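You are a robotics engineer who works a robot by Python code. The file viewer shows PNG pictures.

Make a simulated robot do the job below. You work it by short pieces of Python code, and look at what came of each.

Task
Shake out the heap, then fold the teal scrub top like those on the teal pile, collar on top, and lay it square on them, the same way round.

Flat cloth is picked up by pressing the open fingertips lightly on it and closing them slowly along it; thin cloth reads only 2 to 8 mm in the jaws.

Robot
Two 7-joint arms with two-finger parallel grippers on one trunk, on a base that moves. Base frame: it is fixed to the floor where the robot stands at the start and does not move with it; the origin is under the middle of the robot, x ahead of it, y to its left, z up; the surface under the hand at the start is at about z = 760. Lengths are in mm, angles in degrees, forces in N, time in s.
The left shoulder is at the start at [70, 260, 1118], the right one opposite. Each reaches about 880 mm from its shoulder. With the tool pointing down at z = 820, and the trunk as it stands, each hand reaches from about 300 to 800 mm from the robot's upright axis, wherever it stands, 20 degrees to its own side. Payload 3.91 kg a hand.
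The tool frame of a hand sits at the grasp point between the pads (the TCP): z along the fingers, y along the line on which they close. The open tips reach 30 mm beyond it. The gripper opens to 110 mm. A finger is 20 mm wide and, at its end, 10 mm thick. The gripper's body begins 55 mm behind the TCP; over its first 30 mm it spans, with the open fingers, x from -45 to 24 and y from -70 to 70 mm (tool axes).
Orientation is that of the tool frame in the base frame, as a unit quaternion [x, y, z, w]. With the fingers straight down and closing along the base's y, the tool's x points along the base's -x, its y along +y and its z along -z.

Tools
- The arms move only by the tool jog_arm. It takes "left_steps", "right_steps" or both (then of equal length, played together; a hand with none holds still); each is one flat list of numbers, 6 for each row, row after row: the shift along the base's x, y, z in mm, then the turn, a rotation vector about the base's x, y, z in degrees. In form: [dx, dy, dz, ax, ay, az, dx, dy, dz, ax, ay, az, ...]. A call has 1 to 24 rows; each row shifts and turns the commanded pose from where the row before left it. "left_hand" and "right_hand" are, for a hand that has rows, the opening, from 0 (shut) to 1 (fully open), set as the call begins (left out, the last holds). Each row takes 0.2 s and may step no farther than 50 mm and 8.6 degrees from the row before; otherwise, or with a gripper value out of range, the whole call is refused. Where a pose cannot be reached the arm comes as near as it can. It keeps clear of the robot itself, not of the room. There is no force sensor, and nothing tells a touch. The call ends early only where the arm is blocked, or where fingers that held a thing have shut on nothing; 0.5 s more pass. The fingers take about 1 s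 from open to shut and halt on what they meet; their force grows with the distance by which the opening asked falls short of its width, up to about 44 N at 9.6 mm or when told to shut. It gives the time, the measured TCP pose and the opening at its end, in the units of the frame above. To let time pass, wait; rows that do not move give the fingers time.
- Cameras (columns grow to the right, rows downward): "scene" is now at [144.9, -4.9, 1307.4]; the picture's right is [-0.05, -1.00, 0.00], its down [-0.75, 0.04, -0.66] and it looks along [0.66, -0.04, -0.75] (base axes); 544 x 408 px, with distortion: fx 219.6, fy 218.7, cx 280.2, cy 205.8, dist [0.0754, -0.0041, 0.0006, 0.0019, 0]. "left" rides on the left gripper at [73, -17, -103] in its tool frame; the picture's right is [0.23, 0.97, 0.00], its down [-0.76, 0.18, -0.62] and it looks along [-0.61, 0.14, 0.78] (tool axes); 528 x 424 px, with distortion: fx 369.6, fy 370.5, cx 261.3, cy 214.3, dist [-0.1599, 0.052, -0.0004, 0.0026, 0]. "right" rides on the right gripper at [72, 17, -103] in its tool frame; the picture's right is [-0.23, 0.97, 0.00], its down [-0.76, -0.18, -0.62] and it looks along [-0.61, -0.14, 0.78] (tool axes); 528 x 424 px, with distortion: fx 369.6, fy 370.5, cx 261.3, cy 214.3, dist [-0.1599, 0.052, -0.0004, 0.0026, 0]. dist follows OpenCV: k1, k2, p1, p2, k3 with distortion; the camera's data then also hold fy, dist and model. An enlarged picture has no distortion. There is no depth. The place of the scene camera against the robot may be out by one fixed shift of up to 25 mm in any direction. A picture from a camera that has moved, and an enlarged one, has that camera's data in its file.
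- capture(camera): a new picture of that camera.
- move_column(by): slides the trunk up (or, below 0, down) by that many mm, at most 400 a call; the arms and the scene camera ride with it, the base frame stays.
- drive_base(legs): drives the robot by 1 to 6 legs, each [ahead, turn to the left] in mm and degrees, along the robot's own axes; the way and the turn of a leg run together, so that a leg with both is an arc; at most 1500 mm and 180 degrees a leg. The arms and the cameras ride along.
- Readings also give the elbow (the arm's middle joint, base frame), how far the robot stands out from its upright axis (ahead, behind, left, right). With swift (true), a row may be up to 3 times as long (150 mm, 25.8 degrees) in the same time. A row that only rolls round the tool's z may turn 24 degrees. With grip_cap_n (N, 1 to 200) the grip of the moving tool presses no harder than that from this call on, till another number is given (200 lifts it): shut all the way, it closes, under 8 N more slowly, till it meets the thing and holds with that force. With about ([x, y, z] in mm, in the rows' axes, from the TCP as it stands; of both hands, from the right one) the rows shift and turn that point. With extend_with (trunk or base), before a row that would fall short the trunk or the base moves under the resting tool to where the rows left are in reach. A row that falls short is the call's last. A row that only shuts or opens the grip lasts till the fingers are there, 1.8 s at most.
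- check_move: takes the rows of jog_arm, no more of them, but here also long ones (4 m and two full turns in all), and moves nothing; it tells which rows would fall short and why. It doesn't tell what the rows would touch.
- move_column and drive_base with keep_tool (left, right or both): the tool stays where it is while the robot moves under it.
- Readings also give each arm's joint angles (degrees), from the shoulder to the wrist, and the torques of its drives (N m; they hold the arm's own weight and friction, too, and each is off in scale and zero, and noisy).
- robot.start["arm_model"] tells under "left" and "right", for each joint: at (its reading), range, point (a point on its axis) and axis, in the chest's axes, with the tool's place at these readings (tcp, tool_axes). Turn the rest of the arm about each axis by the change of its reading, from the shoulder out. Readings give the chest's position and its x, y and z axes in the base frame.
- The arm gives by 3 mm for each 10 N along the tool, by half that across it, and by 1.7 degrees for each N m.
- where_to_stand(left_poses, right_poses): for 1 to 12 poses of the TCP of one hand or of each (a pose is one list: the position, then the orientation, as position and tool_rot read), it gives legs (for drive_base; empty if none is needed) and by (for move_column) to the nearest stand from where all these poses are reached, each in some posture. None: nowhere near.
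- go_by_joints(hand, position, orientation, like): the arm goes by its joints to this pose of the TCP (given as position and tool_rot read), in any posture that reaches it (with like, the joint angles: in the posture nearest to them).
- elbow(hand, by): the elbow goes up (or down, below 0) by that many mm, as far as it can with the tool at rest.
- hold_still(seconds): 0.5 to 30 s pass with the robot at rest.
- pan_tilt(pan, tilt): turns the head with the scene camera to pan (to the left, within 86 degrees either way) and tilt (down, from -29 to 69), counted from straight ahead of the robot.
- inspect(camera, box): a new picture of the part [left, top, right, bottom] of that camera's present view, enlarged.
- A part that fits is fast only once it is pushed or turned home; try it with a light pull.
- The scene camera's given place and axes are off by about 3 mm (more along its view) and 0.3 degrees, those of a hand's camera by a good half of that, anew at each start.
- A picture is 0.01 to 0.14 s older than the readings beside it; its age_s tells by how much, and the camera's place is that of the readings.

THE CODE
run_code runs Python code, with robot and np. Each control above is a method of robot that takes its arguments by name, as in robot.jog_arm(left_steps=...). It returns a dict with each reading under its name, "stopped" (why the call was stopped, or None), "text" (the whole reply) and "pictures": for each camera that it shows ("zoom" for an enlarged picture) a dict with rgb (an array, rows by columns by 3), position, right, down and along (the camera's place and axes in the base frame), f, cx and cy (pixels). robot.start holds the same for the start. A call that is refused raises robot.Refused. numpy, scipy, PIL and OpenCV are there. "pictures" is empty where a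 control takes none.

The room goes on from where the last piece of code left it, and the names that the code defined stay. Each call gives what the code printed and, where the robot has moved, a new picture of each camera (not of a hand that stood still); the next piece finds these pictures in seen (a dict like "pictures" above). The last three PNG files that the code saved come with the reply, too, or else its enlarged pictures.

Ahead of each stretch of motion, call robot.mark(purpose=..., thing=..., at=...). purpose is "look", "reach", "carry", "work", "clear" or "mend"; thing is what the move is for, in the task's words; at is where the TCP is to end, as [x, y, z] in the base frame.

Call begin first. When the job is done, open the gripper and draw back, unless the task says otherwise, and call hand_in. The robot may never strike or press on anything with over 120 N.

Request:
begin()

```text
The code runs in /workdir/runs/start0.
t: 0.0
left_position: [540.7, 317.7, 1076.0]
left_tool_rot: [-0.001, 1.0, 0.0, 0.0]
left_gripper_width: 110.0
left_joint angles: [137.5, 29.6, -132.2, 92.2, -74.4, 39.3, 142.7]
left_joint torques: [14.42, -4.71, 7.26, -3.36, -0.05, -0.09, -0.15]
left_elbow: [315.0, 427.0, 1355.0]
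right_position: [442.5, -112.5, 1182.8]
right_tool_rot: [-0.001, 1.0, 0.0, 0.001]
right_gripper_width: 110.0
right_joint angles: [162.5, 4.9, -140.1, 103.2, -33.3, 62.1, -172.5]
right_joint torques: [12.22, 5.58, 2.2, -8.44, 0.02, 0.12, 0.13]
right_elbow: [206.0, -273.0, 1472.0]
trunk travel left (down, up): [-628.0, 312.0]
robot x, y, heading: [-1.2, -2.1, -0.2]
stands out: [590.0, 280.0, 510.0, 340.0]
chest position: [0.2, 0.1, 1117.8]
chest axes: [[1.0, 0.0, -0.0002], [0.0, 1.0, -0.0001], [0.0002, 0.0001, 1.0]]
head pan, tilt: [-3.0, 48.6]
at 0 s; pictures: scene, right, left
```

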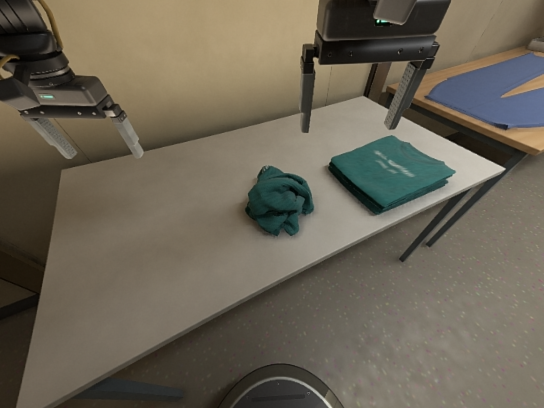

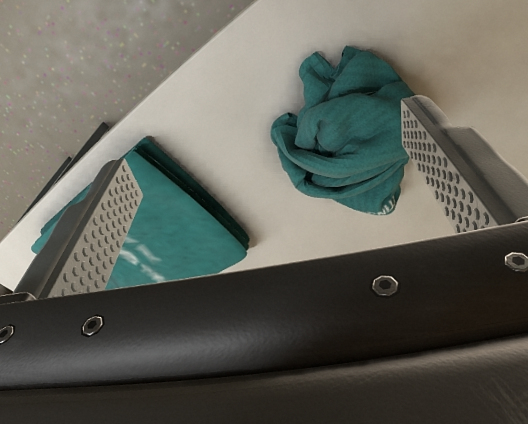

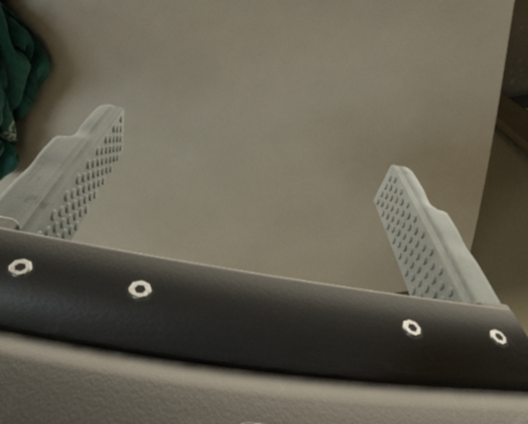

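```python
import json, cv2
from PIL import Image
print(robot.start.keys())
for k,v in robot.start['pictures'].items():
    print(k,{a:(b if a!='rgb' else b.shape) for a,b in v.items()})
print(json.dumps(robot.start['arm_model'],default=str))
r1=robot.inspect(camera='scene',box=[315,120,475,240])
r2=robot.inspect(camera='scene',box=[225,150,345,240])
print(r1['text'])
print({a:(b if a!='rgb' else b.shape) for a,b in r1['pictures']['zoom'].items()})
```

```text
dict_keys(['stopped', 'text', 't', 'left_position', 'left_tool_rot', 'left_gripper_width', 'left_joint angles', 'left_joint torques', 'left_elbow', 'right_position', 'right_tool_rot', 'right_gripper_width', 'right_joint angles', 'right_joint torques', 'right_elbow', 'trunk travel left (down, up)', 'robot x, y, heading', 'stands out', 'chest position', 'chest axes', 'head pan, tilt', 'pictures', 'arm_model'])
scene {'position': array([ 144.9,   -4.9, 1307.4]), 'right': array([-5.290e-02, -9.986e-01,  1.000e-04]), 'down': array([-0.7493,  0.0396, -0.6611]), 'along': array([ 0.6602, -0.0351, -0.7503]), 'f': 219.6, 'cx': 280.2, 'cy': 205.8, 'fy': 218.7, 'dist': array([ 0.0754, -0.0041,  0.0006,  0.0019,  0.    ]), 'model': 'radial', 'age_s': 0.018, 'rgb': (408, 544, 3)}
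right {'position': array([ 370.6,  -95.9, 1286.3]), 'right': array([0.2265, 0.9741, 0.0013]), 'down': array([ 0.7601, -0.1776,  0.625 ]), 'along': array([ 0.6091, -0.1405, -0.7806]), 'f': 369.6, 'cx': 261.3, 'cy': 214.3, 'fy': 370.5, 'dist': array([-0.1599,  0.052 , -0.0004,  0.0026,  0.    ]), 'model': 'radial', 'age_s': 0.04, 'rgb': (424, 528, 3)}
left {'position': array([ 468.4,  300.3, 1178.7]), 'right': array([-2.274e-01,  9.738e-01, -5.000e-04]), 'down': array([0.761 , 0.178 , 0.6239]), 'along': array([ 0.6076,  0.1415, -0.7815]), 'f': 369.6, 'cx': 261.3, 'cy': 214.3, 'fy': 370.5, 'dist': array([-0.1599,  0.052 , -0.0004,  0.0026,  0.    ]), 'model': 'radial', 'age_s': 0.049, 'rgb': (424, 528, 3)}
{"left": {"at": [137.5, 29.62, -132.16, 92.17, -74.39, 39.31, 142.73], "range": [[-66.0, 170.0], [-23.0, 147.0], [-147.0, 147.0], [2.0, 144.0], [-84.0, 84.0], [-115.0, 115.0], [-172.0, 172.0]], "point": [[69.8, 187.7, 0.1], [69.8, 260.0, 0.1], [136.5, 316.1, 72.9], [315.0, 427.0, 237.0], [501.1, 287.8, 208.5], [540.2, 317.5, 148.6], [540.2, 317.5, 93.6]], "axis": [[0.0, -1.0, -0.0001], [-0.7374, -0.0001, 0.6755], [-0.5872, -0.4941, -0.6411], [0.3226, 0.5836, -0.7452], [-0.6149, -0.4693, -0.6337], [-0.6062, 0.7953, -0.0008], [-0.0006, 0.0005, 1.0]], "slides": [false, false, false, false, false, false, false], "tcp": [540.3, 317.4, -41.4], "tool_axes": [[-1.0, -0.0009, -0.0006], [-0.0009, 1.0, -0.0005], [0.0006, -0.0005, -1.0]]}, "right": {"at": [162.52, 4.93, -140.06, 103.16, -33.29, 62.12, -172.46], "range": [[-66.0, 170.0], [-23.0, 147.0], [-147.0, 147.0], [2.0, 144.0], [-84.0, 84.0], [-115.0, 115.0], [-172.0, 172.0]], "point": [[69.8, -187.9, 0.1], [69.8, -260.3, 0.1], [103.8, -270.0, 107.9], [206.2, -273.0, 354.2], [373.7, -122.0, 291.3], [441.7, -112.9, 255.2], [441.8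, -112.8, 200.2]], "axis": [[0.0, -1.0, -0.0001], [0.9539, 0.0, -0.3002], [0.2991, -0.0861, 0.9503], [-0.5926, 0.7638, 0.2557], [0.4615, 0.0618, 0.885], [-0.1331, 0.9911, 0.0002], [0.0022, 0.0005, -1.0]], "slides": [false, false, false, false, false, false, false], "tcp": [442.1, -112.8, 65.2], "tool_axes": [[-1.0, -0.0018, -0.0022], [-0.0018, 1.0, 0.0005], [0.0022, 0.0005, -1.0]]}}
3.43 times; it has an f, cx and cy of its own
{'position': array([ 144.9,   -4.9, 1307.4]), 'right': array([-5.290e-02, -9.986e-01,  1.000e-04]), 'down': array([-0.7493,  0.0396, -0.6611]), 'along': array([ 0.6602, -0.0351, -0.7503]), 'f': 754.0, 'cx': -103.5, 'cy': 292.1, 'age_s': 0.018, 'rgb': (410, 544, 3)}
at 0 s; pictures: 002_zoom.png, 003_zoom.png
```

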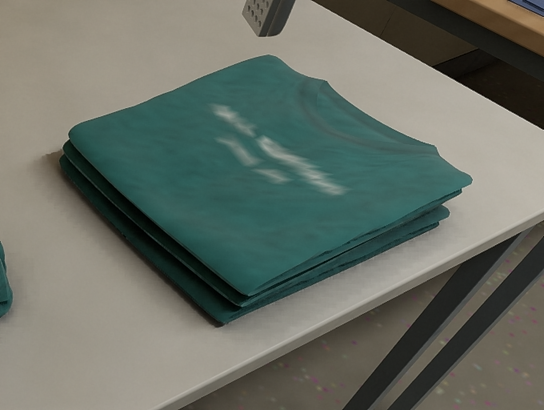

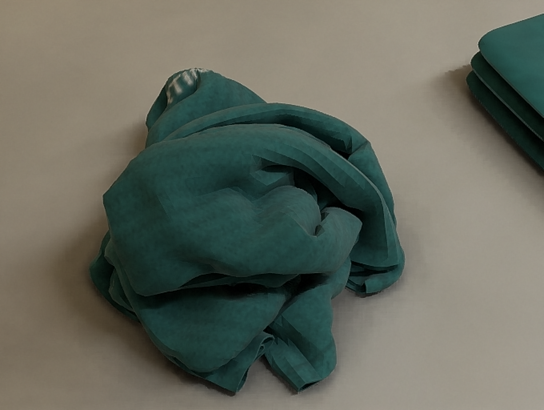

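```python
from scipy.spatial.transform import Rotation as Rot
def K_of(p): return np.array([[p['f'],0,p['cx']],[0,p.get('fy',p['f']),p['cy']],[0,0,1.]])
def D_of(p): return np.array(p['dist'],float) if 'dist' in p else np.zeros(5)
def R_of(p): return np.array([p['right'],p['down'],p['along']],float)
def ray(p,u,v):
    n=cv2.undistortPointsIter(np.array([[[u,v]]],float),K_of(p),D_of(p),None,None,(3,100,1e-9))[0,0]
    d=R_of(p).T@np.array([n[0],n[1],1.]); return d/np.linalg.norm(d)
def onz(p,u,v,z=760):
    d=ray(p,u,v); o=np.array(p['position']); return o+d*(z-o[2])/d[2]
def proj(p,X):
    X=np.atleast_2d(np.array(X,float)); Xc=(X-np.array(p['position']))@R_of(p).T
    uv,_=cv2.projectPoints(Xc,np.zeros(3),np.zeros(3),K_of(p),D_of(p)); return uv[:,0,:]
def tri(obs):
    A=np.zeros((3,3));b=np.zeros(3)
    for p,u,v in obs:
        d=ray(p,u,v);M=np.eye(3)-np.outer(d,d);A+=M;b+=M@np.array(p['position'])
    X=np.linalg.solve(A,b)
    return X,[float(np.linalg.norm(np.cross(X-np.array(p['position']),ray(p,u,v)))) for p,u,v in obs]
np.set_printoptions(precision=1,suppress=True,linewidth=160)
S0=robot.start['pictures']
def save(p,name,s=2):
    im=Image.fromarray(p['rgb'] if isinstance(p,dict) else p); im=im.resize((int(im.width*s),int(im.height*s)),Image.LANCZOS); im.save(name)
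for nm,uv in dict(farleft=(62,170),farright=(363,96),nearright=(505,168),near1=(300,270),near2=(60,402),left=(18,405),heap=(279,205)).items():
    print(nm,onz(S0['scene'],*uv))
z=r1['pictures']['zoom']
for uv in [(68,133),(270,55),(472,180),(245,294)]: print('pile top',onz(z,*uv,z=800))
for uv in [(60,165),(220,326),(440,224)]: print('pile bottom',onz(z,*uv,z=760))
save(S0['scene'],'s.png',2.5); save(S0['right'],'r.png',2)
```

```text
farleft [842.4 751.5 760. ]
farright [1434.6 -542.8  760. ]
nearright [ 767.2 -851.6  760. ]
near1 [398.7 -70.4 760. ]
near2 [186.8 381.3 760. ]
left [190.8 447.9 760. ]
heap [630.3 -26.7 760. ]
pile top [ 814.7 -229.7  800. ]
pile top [ 958.5 -512.2  800. ]
pile top [ 714. -630.  800.]
pile top [ 572.6 -340.   800. ]
pile bottom [ 809.  -226.2  760. ]
pile bottom [ 568.7 -329.   760. ]
pile bottom [ 691.7 -606.2  760. ]
at 0 s; pictures: s.png, r.png
```

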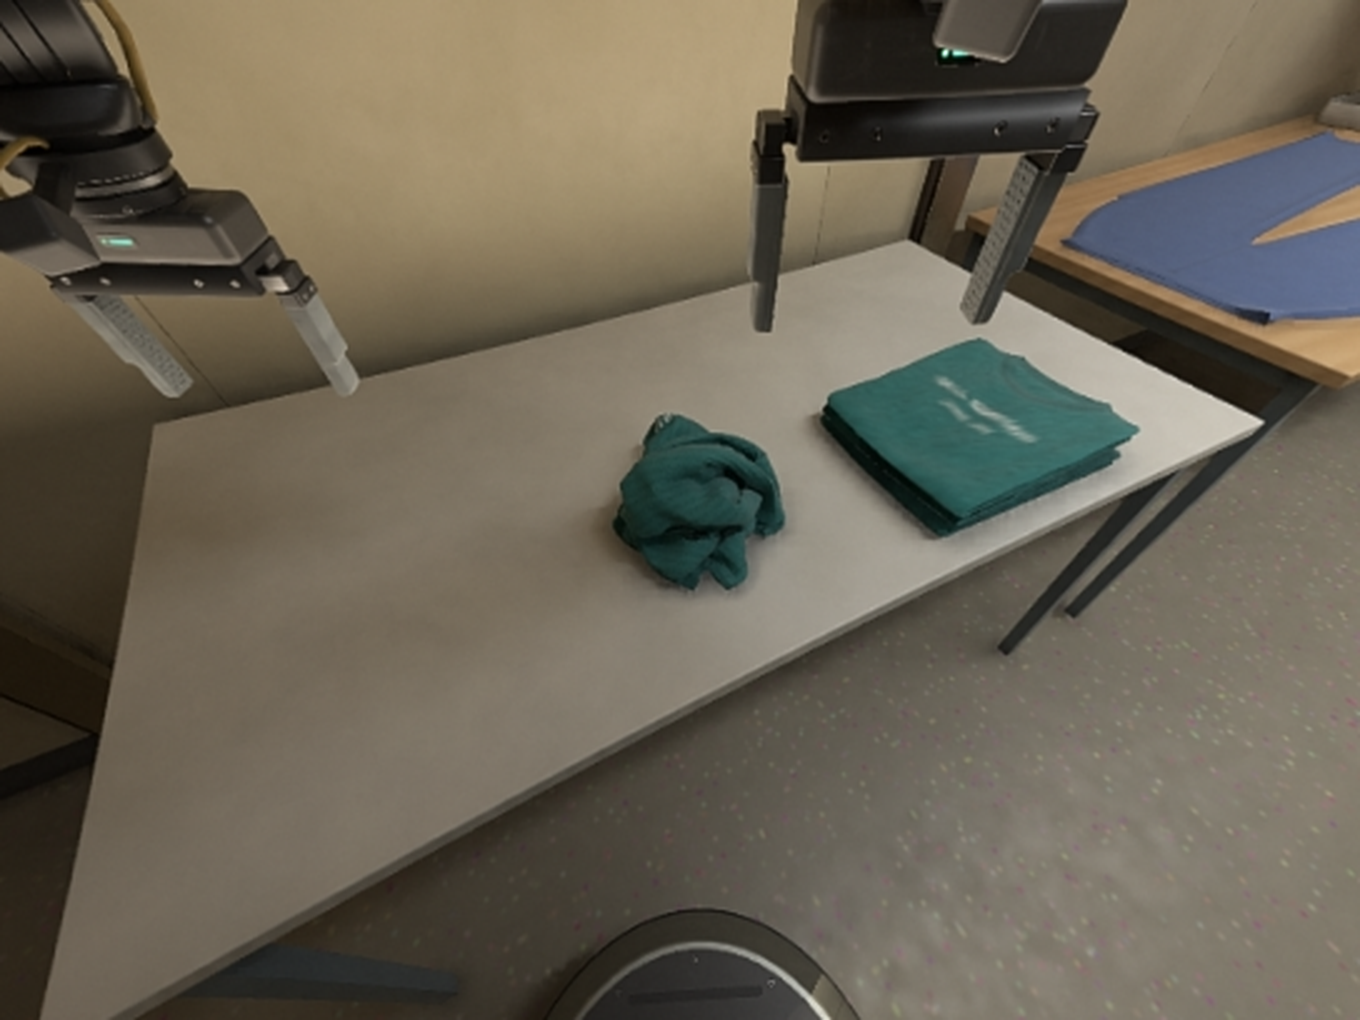

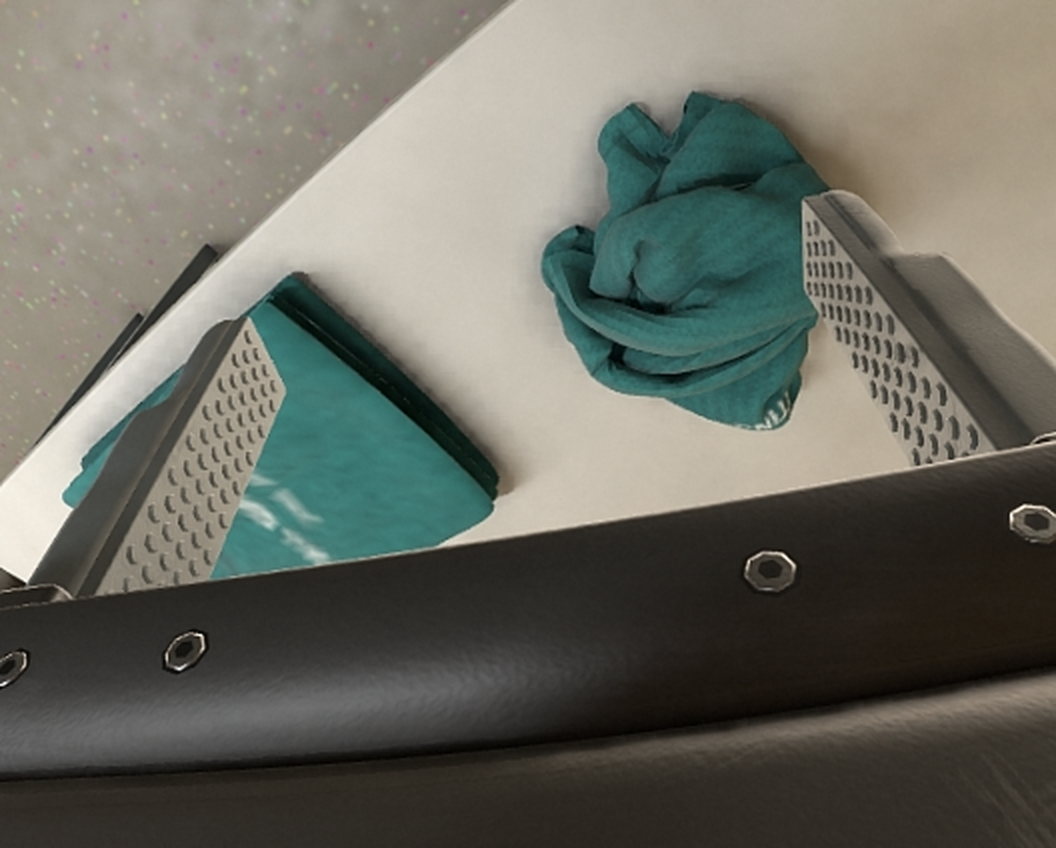

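```python
a=robot.inspect(camera='scene',box=[365,160,460,222])['pictures']['zoom']; save(a,'a.png',2)
b=robot.inspect(camera='scene',box=[235,160,325,240])['pictures']['zoom']; save(b,'b.png',2)
c=robot.inspect(camera='right',box=[255,30,425,225])['pictures']['zoom']; save(c,'c.png',2)
```

```text
at 0 s; pictures: a.png, b.png, c.png
```

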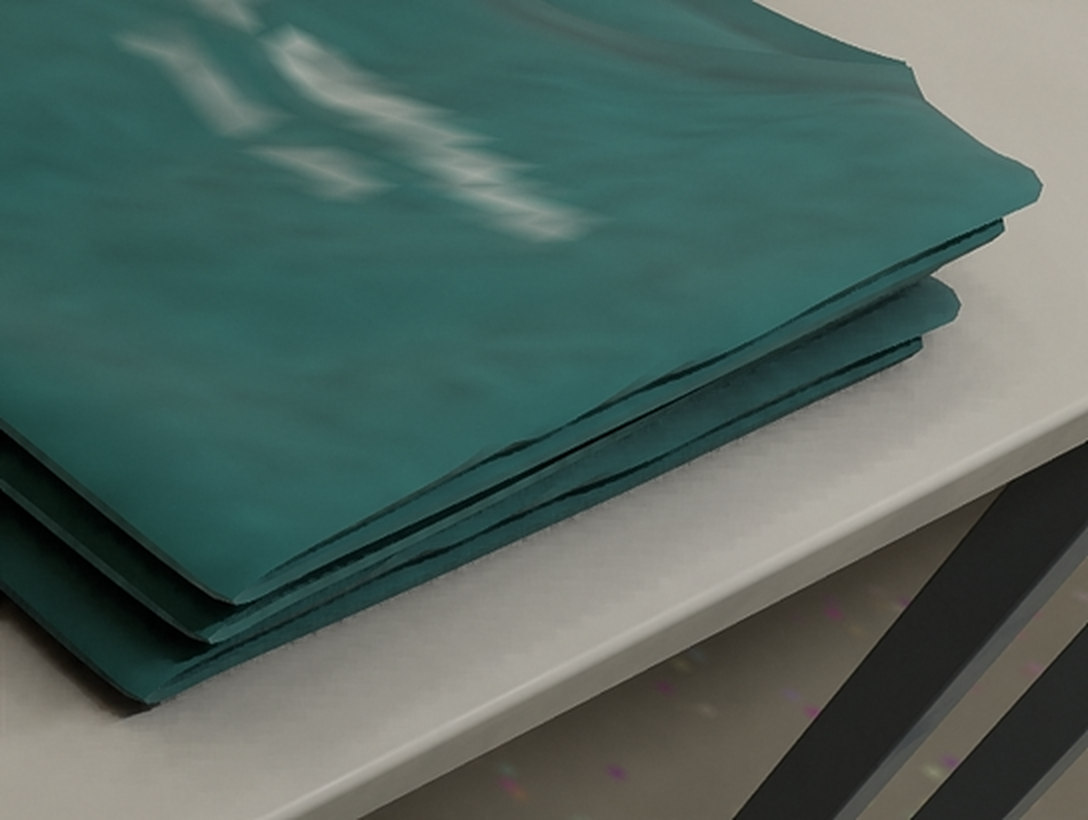

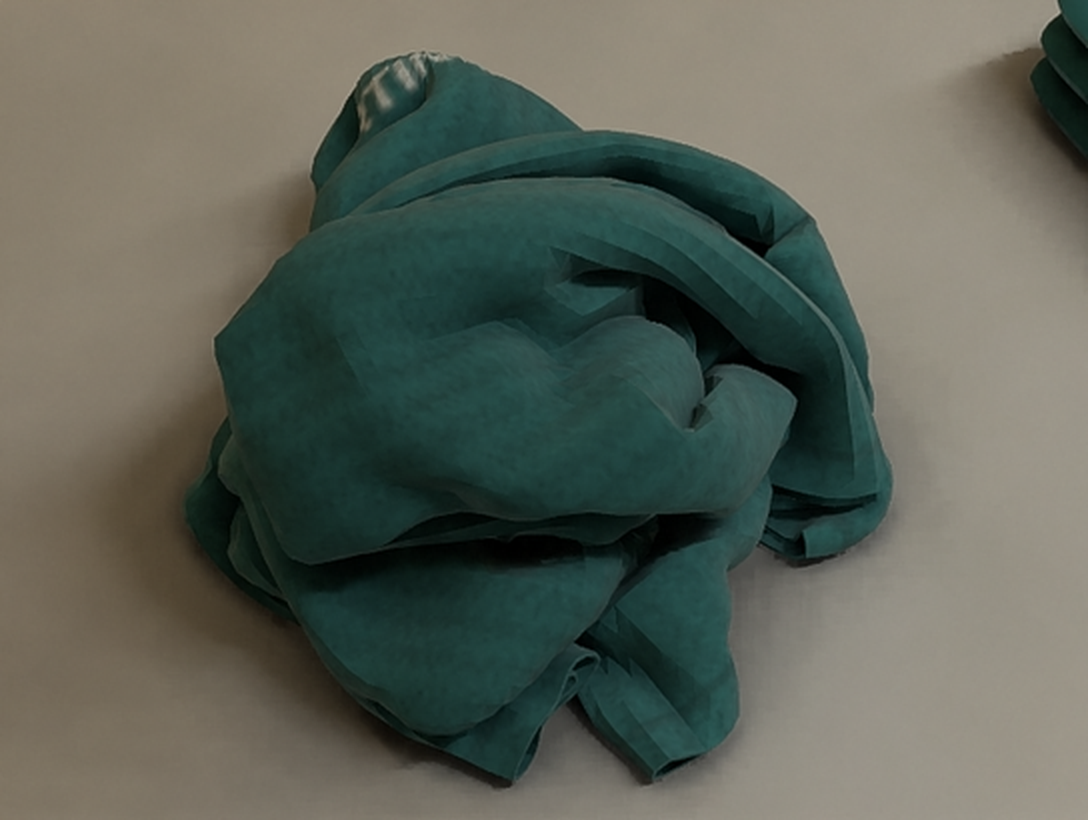

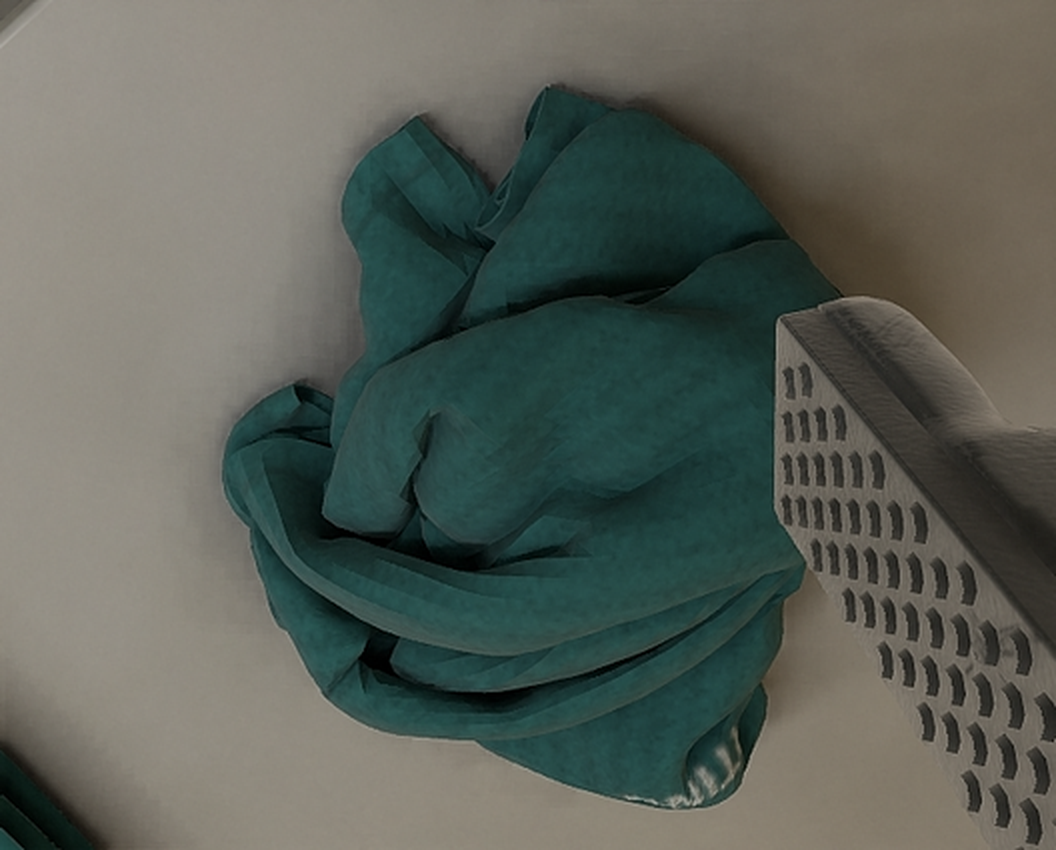

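```python
def zpt(p,u,v,s=2): return (p,(u+0.5)/s-0.5,(v+0.5)/s-0.5)
print('tip1',tri([zpt(b,655,782),zpt(c,419,115)]))
print('tip2',tri([zpt(b,513,785),zpt(c,548,86)]))
print('tip3',tri([zpt(b,806,558),zpt(c,297,385)]))
print('dimple',tri([zpt(b,695,428),zpt(c,432,413)]))
print('band end',tri([zpt(b,553,248),zpt(c,588,556)]))
print('pile corner bottom',tri([zpt(a,148,708),zpt(S0['right'],297,272)]))
print('pile corner top',tri([zpt(z,69,133,1),zpt(S0['right'],492,510)]))
# table edges
g=cv2.cvtColor(S0['scene']['rgb'],cv2.COLOR_RGB2GRAY)
for nm,pts in dict(near=[(200,911),(500,778),(800,639),(1100,499),(1255,427)],far=[(160,423),(450,359),(700,297),(900,242)],left=[(153,430),(110,690),(50,980)],right=[(915,244),(1100,340),(1255,420)]).items():
    P=np.array([onz(*zpt(S0['scene'],u,v,2.5)) for u,v in pts]); d=P[-1]-P[0]
    print(nm,P[:,:2].tolist(),np.degrees(np.arctan2(d[1],d[0])))
```

```text
tip1 (array([521.6, -53.3, 737.7]), [4.732718392482168, 4.732718392482209])
tip2 (array([521.5, -10.3, 740.1]), [4.871822208462904, 4.871822208462904])
tip3 (array([ 608.8, -110.9,  733.7]), [4.4783014277849835, 4.478301427784989])
dimple (array([590.2, -68.1, 820.5]), [4.596179427882393, 4.596179427882352])
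band end (array([632.3, -28.3, 856.4]), [5.050280385778802, 5.050280385778721])
pile corner bottom (array([ 597.4, -349.3,  726.1]), [4.341253137491553, 4.341253137491495])
pile corner top (array([ 883.4, -250.4,  749.5]), [3.4221748774322442, 3.42217487743234])
near [[238.18562836219493, 379.4600580171491], [314.2473340097505, 171.30148002774902], [438.6923651284744, -129.38155907377475], [627.7476888761222, -554.2831991322328], [754.528764407812, -831.875916806414]] -66.91342537409443
far [[848.6768800450252, 749.4550269934165], [1011.6478991098248, 385.5675081032851], [1214.7319330434575, -58.822541005126816], [1430.2378423144412, -522.9705960211971]] -65.43727303842567
left [[832.78002628228, 749.7795812596302], [428.7375744889499, 561.5658782620181], [208.55168936563058, 458.22034506868266]] -154.9640645106999
right [[1416.4753375668415, -552.6165538560817], [999.0274159637679, -745.987514243217], [769.6703220172537, -842.2862417171868]] -155.87492159870172
at 0 s; pictures: none, as the robot has not moved
```

```python
zr=robot.inspect(camera='scene',box=[290,60,420,145])['pictures']['zoom']
zl=robot.inspect(camera='scene',box=[45,110,155,175])['pictures']['zoom']
def tips(pos,q,w):
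    R=Rot.from_quat(q).as_matrix(); out=[]
    for s in (-1,1):
        for x in (-10,10):
            for t in (0,10):
                out.append(np.array(pos)+R@np.array([x,s*(w/2+t),30]))
    return np.array(out)
def draw(p,pts,name,s=2,col=(255,0,0)):
    im=np.array(Image.fromarray(p['rgb']).resize((p['rgb'].shape[1]*s,p['rgb'].shape[0]*s),Image.LANCZOS))
    for u,v in proj(p,pts): cv2.circle(im,(int(round((u+.5)*s-.5)),int(round((v+.5)*s-.5))),2,col,-1)
    Image.fromarray(im).save(name)
st=robot.start
TR=tips(st['right_position'],st['right_tool_rot'],110);TL=tips(st['left_position'],st['left_tool_rot'],110)
draw(zr,TR,'a.png');draw(zl,TL,'b.png')
print(np.c_[TR,proj(zr,TR)*2]);print(np.c_[TL,proj(zl,TL)*2])
draw(S0['right'],TR,'c.png')
```

```text
[[ 452.7 -167.5 1152.8  774.4  491.4]
 [ 452.7 -177.5 1152.8  831.8  489.9]
 [ 432.7 -167.5 1152.8  817.2  549.6]
 [ 432.7 -177.5 1152.8  877.   548. ]
 [ 452.4  -57.5 1152.8  133.9  508.3]
 [ 452.4  -47.5 1152.8   74.9  509.9]
 [ 432.5  -57.5 1152.8  149.9  568.1]
 [ 432.4  -47.5 1152.8   88.4  569.8]]
[[ 550.8  262.7 1046.   890.1  440.2]
 [ 550.8  252.7 1046.   944.3  438.6]
 [ 530.8  262.7 1046.   850.3  503. ]
 [ 530.8  252.7 1046.   906.1  501.2]
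 [ 550.6  372.7 1046.   288.6  458.7]
 [ 550.6  382.7 1046.   233.4  460.4]
 [ 530.6  372.7 1046.   230.3  522.6]
 [ 530.6  382.7 1046.   173.4  524.4]]
at 0 s; pictures: a.png, b.png, c.png
```

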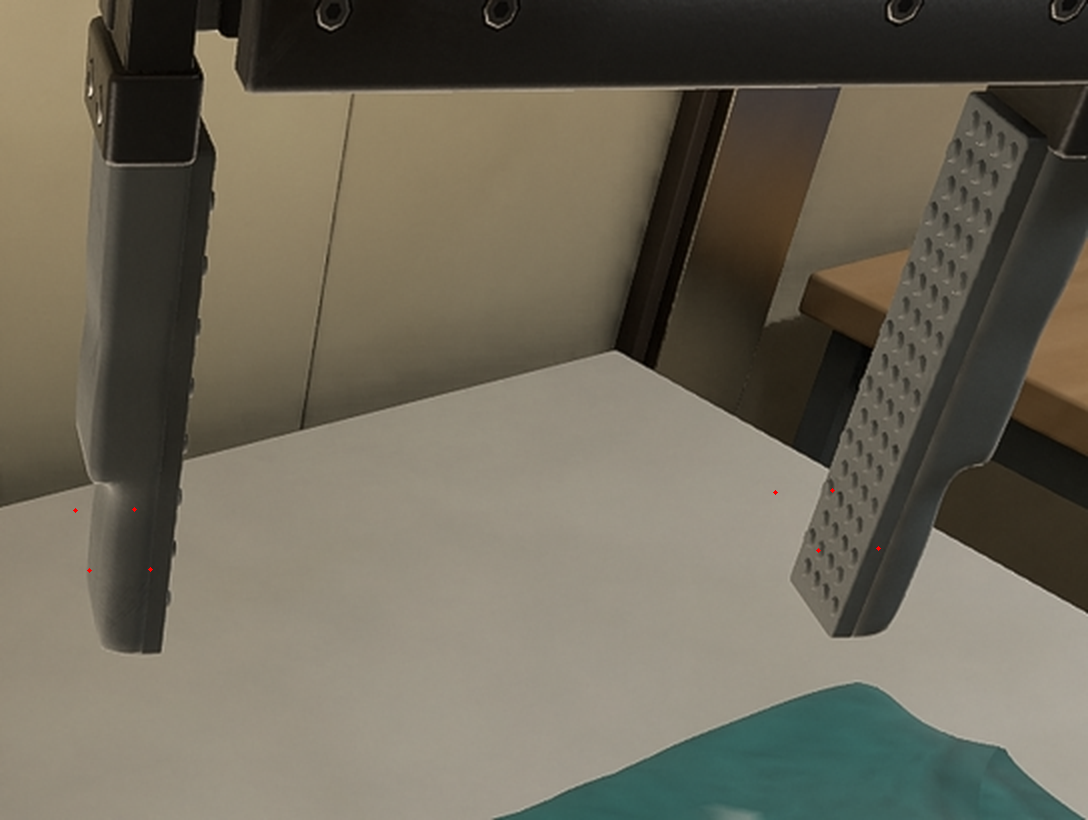

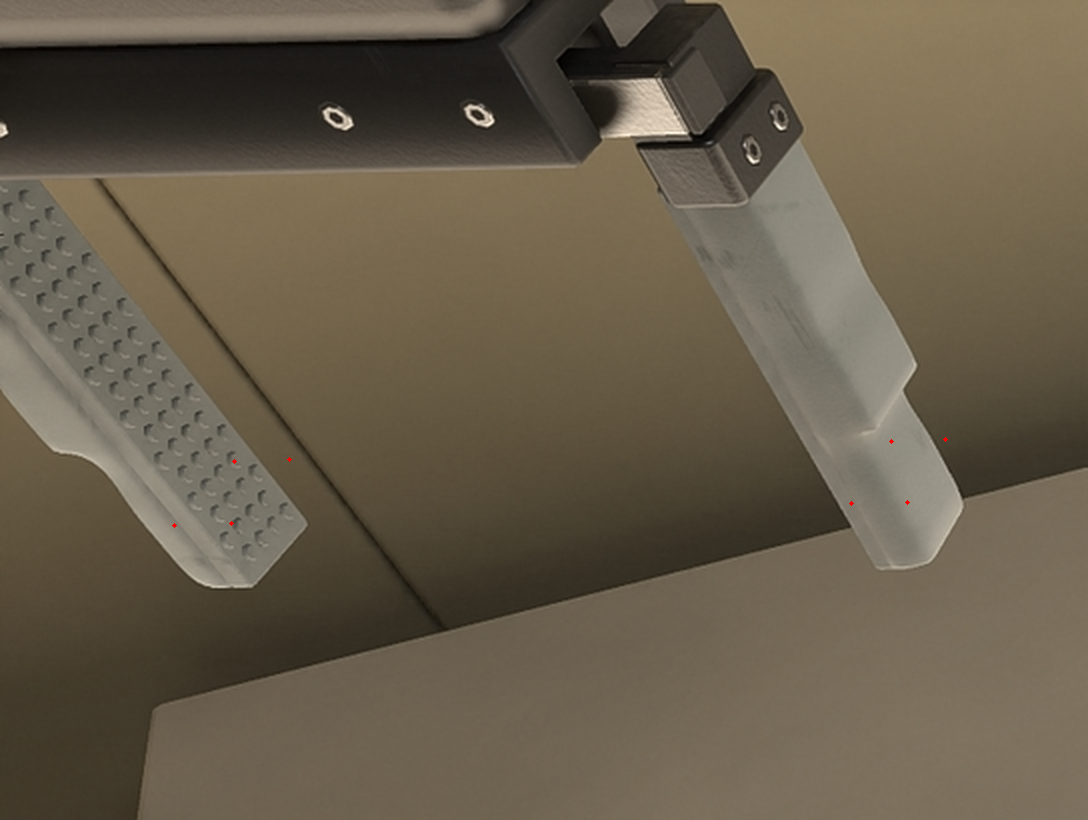

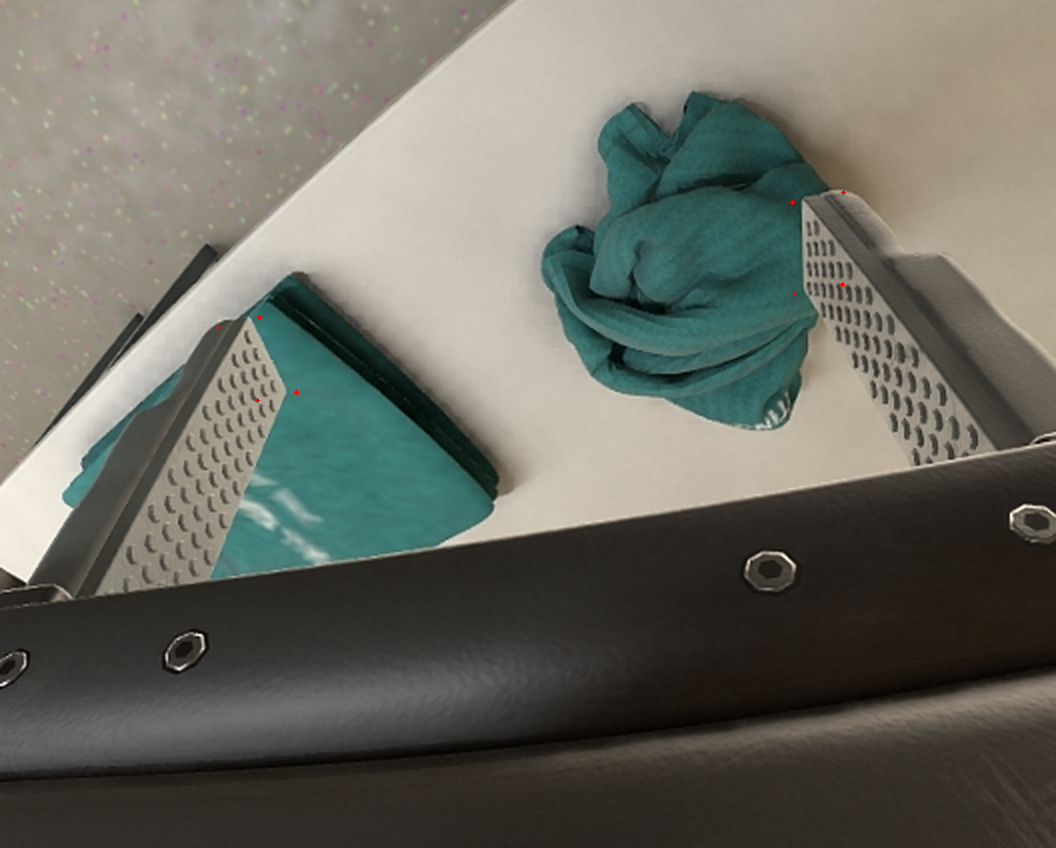

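```python
from scipy.optimize import least_squares
def sh(p,d): q=dict(p); q['position']=np.array(p['position'])+d; return q
TR=tips(st['right_position'],st['right_tool_rot'],114);TL=tips(st['left_position'],st['left_tool_rot'],114)
obs=[(zr,TR[0],(791,579)),(zr,TR[2],(834,637)),(zr,TR[6],(162,653)),(zl,TL[2],(877,568)),(zl,TL[4],(307,523)),(zl,TL[6],(253,587))]
pairs=[(zpt(b,655,782),zpt(c,419,115)),(zpt(b,513,785),zpt(c,548,86)),(zpt(b,806,558),zpt(c,297,385)),(zpt(b,695,428),zpt(c,432,413))]
def res(d):
    r=[]
    for p,X,uv in obs:
        q=sh(p,d); dd=ray(*zpt(q,*uv)); r+=list(np.cross(X-q['position'],dd))
    for (p,u,v),o2 in pairs:
        r.append(0.5*tri([(sh(p,d),u,v),o2])[1][0])
    return r
s=least_squares(res,np.zeros(3));print(s.x,np.array(res(s.x)))
OFF=s.x
for (p,u,v),o2 in pairs+[(zpt(a,148,708),zpt(S0['right'],297,272)),(zpt(z,69,133,1),zpt(S0['right'],492,510)),(zpt(b,553,248),zpt(c,588,556))]:
    print(tri([(sh(p,OFF),u,v),o2]))
for nm,pts in dict(near=[(200,911),(500,778),(800,639),(1100,499),(1255,427)],far=[(160,423),(450,359),(700,297),(900,242)],left=[(153,430),(110,690),(50,980)],right=[(915,244),(1100,340),(1255,420)]).items():
    P=np.array([onz(*zpt(sh(S0['scene'],OFF),u,v,2.5)) for u,v in pts]); d=P[-1]-P[0]
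    print(nm,P[:,:2].round().tolist(),np.degrees(np.arctan2(d[1],d[0])))
for uv in [(515,0),(250,228),(0,487)]: print(onz(*zpt(S0['right'],*uv)))
for uv in [(514,0),(497,130),(474,270)]: print(onz(S0['left'],*uv))
```

```text
[ 7.2  2.5 10.3] [ 0.8  1.4  0.1  0.7  0.9  0.2 -0.6  0.5 -1.2  1.3 -0.8  1.   0.5 -0.8 -0.4  0.3 -1.  -0.9  0.6  0.5  0.5  0.3]
(array([515.7, -52.3, 765. ]), [1.1183219673875338, 1.1183219673875509])
(array([516.2, -11. , 765.9]), [0.9267902274131661, 0.9267902274132102])
(array([ 596.4, -107.2,  766. ]), [1.0166739385844772, 1.0166739385844938])
(array([579.1, -66.5, 848.1]), [0.669768095577294, 0.6697680955772198])
(array([ 581.6, -330.4,  765.8]), [3.1241040914479776, 3.124104091447947])
(array([ 839.7, -234.2,  796.9]), [0.12302186281504411, 0.12302186281518729])
(array([619.7, -28.5, 881.7]), [0.5070257754276867, 0.507025775427689])
near [[247.0, 389.0], [325.0, 177.0], [451.0, -129.0], [644.0, -562.0], [773.0, -845.0]] -66.91342537409443
far [[869.0, 766.0], [1035.0, 395.0], [1242.0, -57.0], [1462.0, -530.0]] -65.43727303842567
left [[853.0, 767.0], [441.0, 575.0], [217.0, 469.0]] -154.96406451069987
right [[1448.0, -560.0], [1022.0, -757.0], [789.0, -856.0]] -155.87492159870172
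[ 434.9 -116.   760. ]
[ 540.3 -351.2  760. ]
[ 731.3 -752.1  760. ]
[448.8 571.3 760. ]
[588.4 641.8 760. ]
[830.6 766.1 760. ]
at 0 s; pictures: none, as the robot has not moved
```

```python
TH=np.radians(25.0); RT=Rot.from_euler('z',TH); RTm=RT.as_matrix()
def T2B(p): return RTm@np.array(p,float)
def B2T(p): return np.array(p,float)@RTm
STATE={k:v for k,v in robot.start.items()}
def upd(r):
    for k,v in r.items():
        if k not in('pictures',): STATE[k]=v
    return r
def fixp(p,cam):
    q=dict(p)
    if cam=='scene':
        h=np.radians(STATE['robot x, y, heading'][2]); q['position']=np.array(p['position'])+Rot.from_euler('z',h).apply(OFF)
    # to table axes
    for k in('position','right','down','along'): q[k]=B2T(q[k])
    return q
def cap(cam): 
    r=robot.capture(camera=cam); return fixp(r['pictures'][cam],cam)
def zoom(cam,box):
    r=robot.inspect(camera=cam,box=[int(x) for x in box]); return fixp(r['pictures']['zoom'],cam)
def pose(h):
    return B2T(STATE[h+'_position']), RT.inv()*Rot.from_quat(STATE[h+'_tool_rot'])
def ori(z,y):
    z=np.array(z,float);z/=np.linalg.norm(z);y=np.array(y,float);y-=z*(y@z);y/=np.linalg.norm(y)
    return Rot.from_matrix(np.c_[np.cross(y,z),y,z])
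def down(yaw=0,tilt=0,tdir=0):
    R=Rot.from_euler('z',yaw,degrees=True)*Rot.from_quat([0,1,0,0])
    ax=np.array([np.sin(np.radians(tdir)),-np.cos(np.radians(tdir)),0])   # fingers lean toward heading tdir
    return Rot.from_rotvec(ax*np.radians(tilt))*R
def show():
    for h in('left','right'):
        p,R=pose(h);m=R.as_matrix()
        print(h,p,'z',np.round(m[:,2],2).tolist(),'y',np.round(m[:,1],2).tolist(),'w',STATE[h+'_gripper_width'],'q',STATE[h+'_joint angles'],'elb',B2T(STATE[h+'_elbow']))
    x=STATE['robot x, y, heading'];print('t',STATE['t'],'base',B2T([x[0],x[1],0])[:2],x[2]-25,'chest',B2T(STATE['chest position']),'trunk',STATE['trunk travel left (down, up)'],'head',STATE['head pan, tilt'],'stopped',STATE['stopped'])
AM=robot.start['arm_model']
def fk(h,q):
    m=AM[h];R=np.eye(3);t=np.zeros(3);pts=[]
    for i in range(7):
        ax=np.array(m['axis'][i]);ax/=np.linalg.norm(ax);p=np.array(m['point'][i])
        pts.append(R@p+t)
        Ri=Rot.from_rotvec(ax*np.radians(q[i]-m['at'][i])).as_matrix()
        t=R@(p-Ri@p)+t;R=R@Ri
    return R@np.array(m['tcp'])+t,R@np.array(m['tool_axes']).T,pts
def ik(h,p,R,q0,w=0.002):
    rg=np.array(AM[h]['range']);q0=np.clip(q0,rg[:,0]+1.01,rg[:,1]-1.01)
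    def f(q):
        P,M,_=fk(h,q);return np.r_[P-p,3*np.degrees(Rot.from_matrix(M@R.as_matrix().T).as_rotvec()),w*(q-q0)]
    s=least_squares(f,q0,bounds=(rg[:,0]+1,rg[:,1]-1),max_nfev=60);return s.x,np.linalg.norm(s.fun[:6])
rng=np.random.default_rng(0)
for h,P in (('right',[500,-200,-300]),('left',[500,200,-300])):
  for yaw in (-135,-90,-45,0,45,90,135,180):
    q,e=ik(h,np.array(P),down(yaw),np.array(AM[h]['at']))
    print(h,yaw,q,round(e,1),fk(h,q)[2][3])
print(B2T([619.7,-28.5,881.7]),B2T([579.1,-66.5,848.1]),B2T([596.4,-107.2,766]))
```

```text
right -135 [ 115.5   15.4 -143.6  109.   -39.7   10.3  -48.8] 0.0 [ 414.4 -342.9  136.5]
right -90 [ 116.5   14.  -146.   109.1  -36.9   10.7  -93. ] 0.0 [ 413.6 -335.1  142.7]
right -45 [ 116.5   14.  -146.   109.1  -36.9   10.7 -138. ] 0.0 [ 413.6 -335.   142.8]
right 0 [ 117.5   10.4 -146.   112.4  -38.5    6.1 -171. ] 27.7 [ 414.7 -311.3  150.4]
right 45 [ 115.8   -6.3 -146.   130.   -54.   -25.6 -171. ] 116.1 [ 418.  -201.7  139.8]
right 90 [ 105.2  -14.  -146.   143.   -83.   -49.3 -171. ] 159.6 [ 426.8 -151.8   70.6]
right 135 [ 106.8  -22.  -146.   143.   -83.   -49.  -171. ] 238.7 [ 406.8 -102.5   75.3]
right 180 [ 113.8   17.3 -139.8  108.7  -43.8    9.5   -4.9] 0.0 [ 415.3 -353.9  126.6]
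left -135 [ 111.8   19.3 -135.7  108.4  -48.2    8.7   38.8] 0.0 [416.2 364.9 114.9]
left -90 [ 111.7   19.5 -135.4  108.4  -48.4    8.6   83.7] 0.0 [416.2 365.5 114.2]
left -45 [ 109.6   21.2 -131.3  108.   -52.7    7.7  127.6] 0.0 [416.8 375.3 102.2]
left 0 [ 106.3   23.5 -125.   107.5  -58.8    6.2  171. ] 0.0 [417.4 387.9  83.3]
left 45 [ 85.5  30.2 -92.7  84.4 -83.   10.9 171. ] 80.2 [411.3 423.5 -28.3]
left 90 [  89.2    1.6 -146.    32.1  -83.    72.7  171. ] 151.4 [448.1 253.4 -31.1]
left 135 [  77.8    6.7 -146.    13.5  -83.    91.5  171. ] 234.6 [ 433.6  286.8 -105. ]
left 180 [  70.    14.6 -146.    14.   -83.   114.   171. ] 324.4 [ 409.3  338.9 -150.5]
[ 549.6 -287.7  881.7] [ 496.7 -305.   848.1] [ 495.2 -349.2  766. ]
at 0 s; pictures: none, as the robot has not moved
```

```python
def mark(purpose,thing,at): robot.mark(purpose=purpose,thing=thing,at=[float(x) for x in T2B(at)])
def plan(h,wps,n):
    """wps: list of (pos,Rot) in table axes, n: rows per leg -> list of poses"""
    from scipy.spatial.transform import Slerp
    p0,R0=pose(h);out=[]
    for (p,R),k in zip(wps,n):
        p=p0 if p is None else np.array(p,float);R=R0 if R is None else R
        rv=(R*R0.inv()).as_rotvec()
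        for i in range(1,k+1): out.append((p0+(p-p0)*i/k,Rot.from_rotvec(rv*i/k)*R0))
        p0,R0=p,R
    return out
def rows(h,poses,start=None):
    p0,R0=pose(h) if start is None else start;o=[]
    for p,R in poses:
        o+=list(T2B(p-p0))+list(T2B(np.degrees((R*R0.inv()).as_rotvec())));p0,R0=p,R
    return [round(float(x),3) for x in o]
def need(L,Rr,v=45,w=8.0):
    k=len(L if L else Rr);n=[1]*k
    for h,wps in(('left',L),('right',Rr)):
        if not wps: continue
        p0,R0=pose(h)
        for i,(p,R) in enumerate(wps):
            p=p0 if p is None else np.array(p,float);R=R0 if R is None else R
            vi=v[i] if hasattr(v,'__len__') else v
            n[i]=max(n[i],int(np.ceil(np.linalg.norm(p-p0)/vi)),int(np.ceil(np.degrees((R*R0.inv()).magnitude())/w)));p0,R0=p,R
    return n
def run(PL=None,PR=None,lh=None,rh=None,check=False,**kw):
    N=len(PL if PL else PR);k=int(np.ceil(N/24));m=int(np.ceil(N/k))
    al=rows('left',PL) if PL else None; ar=rows('right',PR) if PR else None
    if check:
        s=int(np.ceil(N/24));idx=sorted(set(list(range(s-1,N,s))+[N-1]))[-24:];a={}
        if PL:a['left_steps']=rows('left',[PL[i] for i in idx])
        if PR:a['right_steps']=rows('right',[PR[i] for i in idx])
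        r=robot.check_move(**a);print(N,'rows;',r['text']);return r
    for i in range(0,N,m):
        a=dict(kw)
        if PL:
            a['left_steps']=al[6*i:6*(i+m)]
            if lh is not None and i==0:a['left_hand']=lh
        if PR:
            a['right_steps']=ar[6*i:6*(i+m)]
            if rh is not None and i==0:a['right_hand']=rh
        r=upd(robot.jog_arm(**a))
        if r['stopped']: print('STOPPED',r['stopped'],r['text']);break
    return r
def go(L=None,R=None,lh=None,rh=None,v=45,w=8.0,check=False,**kw):
    n=need(L,R,v,w)
    return run(plan('left',L,n) if L else None,plan('right',R,n) if R else None,lh,rh,check,**kw)
mark('reach','teal scrub top (heap)',[555,-310,890])
r=upd(robot.drive_base(legs=[[110,0],[0,25]]));print(r['text']);show()
```

```text
t: 2.9
left_position: [464.3, 521.8, 1075.9]
left_tool_rot: [-0.223, 0.975, -0.001, 0.0]
left_gripper_width: 110.0
left_joint angles: [137.5, 29.7, -132.1, 92.2, -74.5, 39.3, 142.7]
left_joint torques: [13.94, -3.91, 7.03, -3.72, 0.01, 0.0, -0.15]
left_elbow: [214.0, 522.0, 1355.0]
right_position: [563.1, 91.7, 1183.5]
right_tool_rot: [-0.224, 0.975, 0.0, 0.001]
right_gripper_width: 110.0
right_joint angles: [162.6, 4.9, -140.1, 103.1, -33.3, 62.2, -172.5]
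right_joint torques: [11.93, 5.17, 2.2, -8.86, -0.02, 0.07, 0.13]
right_elbow: [420.0, -156.0, 1472.0]
trunk travel left (down, up): [-628.0, 312.0]
robot x, y, heading: [118.6, 1.8, 25.9]
stands out: [590.0, 280.0, 510.0, 340.0]
chest position: [115.8, 0.7, 1117.8]
chest axes: [[0.9004, 0.435, 0.0], [-0.435, 0.9004, -0.0007], [-0.0003, 0.0006, 1.0]]
head pan, tilt: [-3.0, 48.6]
left [ 641.3  276.7 1075.9] z [-0.0, -0.0, -1.0] y [-0.01, 1.0, -0.0] w 110.0 q [137.5, 29.7, -132.1, 92.2, -74.5, 39.3, 142.7] elb [ 414.6  382.7 1355. ]
right [ 549.1 -154.9 1183.5] z [0.0, -0.0, -1.0] y [-0.02, 1.0, -0.0] w 110.0 q [162.6, 4.9, -140.1, 103.1, -33.3, 62.2, -172.5] elb [ 314.7 -318.9 1472. ]
t 2.9 base [108.2 -48.5] 0.8999999999999986 chest [ 105.2  -48.3 1117.8] trunk [-628.0, 312.0] head [-3.0, 48.6] stopped None
at 3 s; pictures: scene, right, left
```

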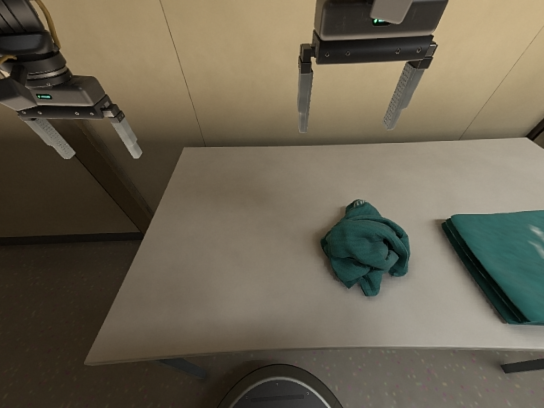

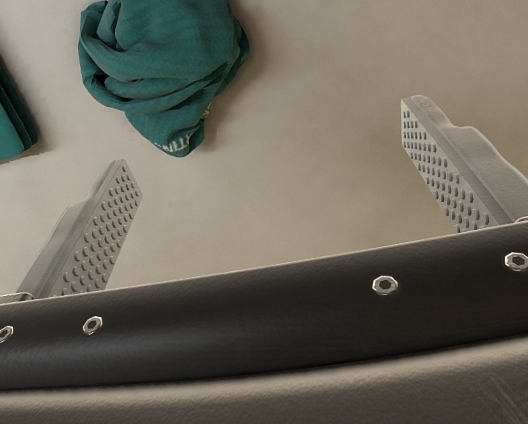

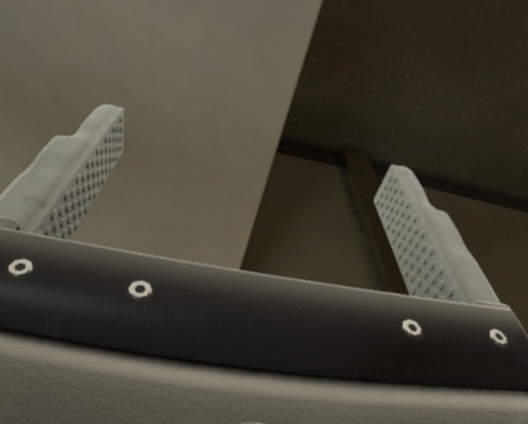

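```python
def ortho(p,z=762,ar=(300,1130),br=(-620,380),s=1.2,name=None,grid=100,gain=1.4):
    H=int((ar[1]-ar[0])*s);W=int((br[1]-br[0])*s)
    A,B=np.meshgrid(ar[1]-(np.arange(H)+.5)/s,br[1]-(np.arange(W)+.5)/s,indexing='ij')
    X=np.c_[A.ravel(),B.ravel(),np.full(A.size,z)]
    Xc=(X-p['position'])@R_of(p).T;x=Xc[:,0]/Xc[:,2];y=Xc[:,1]/Xc[:,2];r2=x*x+y*y;k=D_of(p)
    f=1+k[0]*r2+k[1]*r2*r2
    xd=x*f+2*k[2]*x*y+k[3]*(r2+2*x*x);yd=y*f+k[2]*(r2+2*y*y)+2*k[3]*x*y
    K=K_of(p);u=K[0,0]*xd+K[0,2];v=K[1,1]*yd+K[1,2];u[(Xc[:,2]<=0)|(r2>4)]=-99
    im=cv2.remap(p['rgb'],u.reshape(H,W).astype(np.float32),v.reshape(H,W).astype(np.float32),cv2.INTER_CUBIC)
    im=np.clip(im.astype(float)*gain,0,255).astype(np.uint8)
    if name: gridsave(im,ar,br,s,grid,name)
    return im
def gridsave(im,ar,br,s,grid,name):
    im=im.copy();H,W=im.shape[:2]
    As=range(int(np.ceil(ar[0]/grid))*grid,int(ar[1])+1,grid);Bs=range(int(np.ceil(br[0]/grid))*grid,int(br[1])+1,grid)
    for A in As:
        cv2.putText(im,str(A),(2,int((ar[1]-A)*s)+4),0,0.45,(255,255,0),1)
        for B in Bs: cv2.drawMarker(im,(int((br[1]-B)*s),int((ar[1]-A)*s)),(255,220,0),cv2.MARKER_CROSS,7,1)
    for B in Bs: cv2.putText(im,str(B),(int((br[1]-B)*s)-15,12),0,0.45,(255,255,0),1)
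    Image.fromarray(im).save(name)
def bright(p,name,s=2,g=1.7):
    save(np.clip((p['rgb']/255.)**0.9*255*g,0,255).astype(np.uint8),name,s)
b0=dict(b);b0['position']=b['position']+OFF;c0=dict(c)
for k in('position','right','down','along'): b0[k]=B2T(b0[k]);c0[k]=B2T(c0[k])
b1=zoom('scene',[310,190,425,300]);bright(b1,'a.png')
ortho(cap('scene'),name='b.png')
```

```text
at 3 s; pictures: a.png, b.png
```

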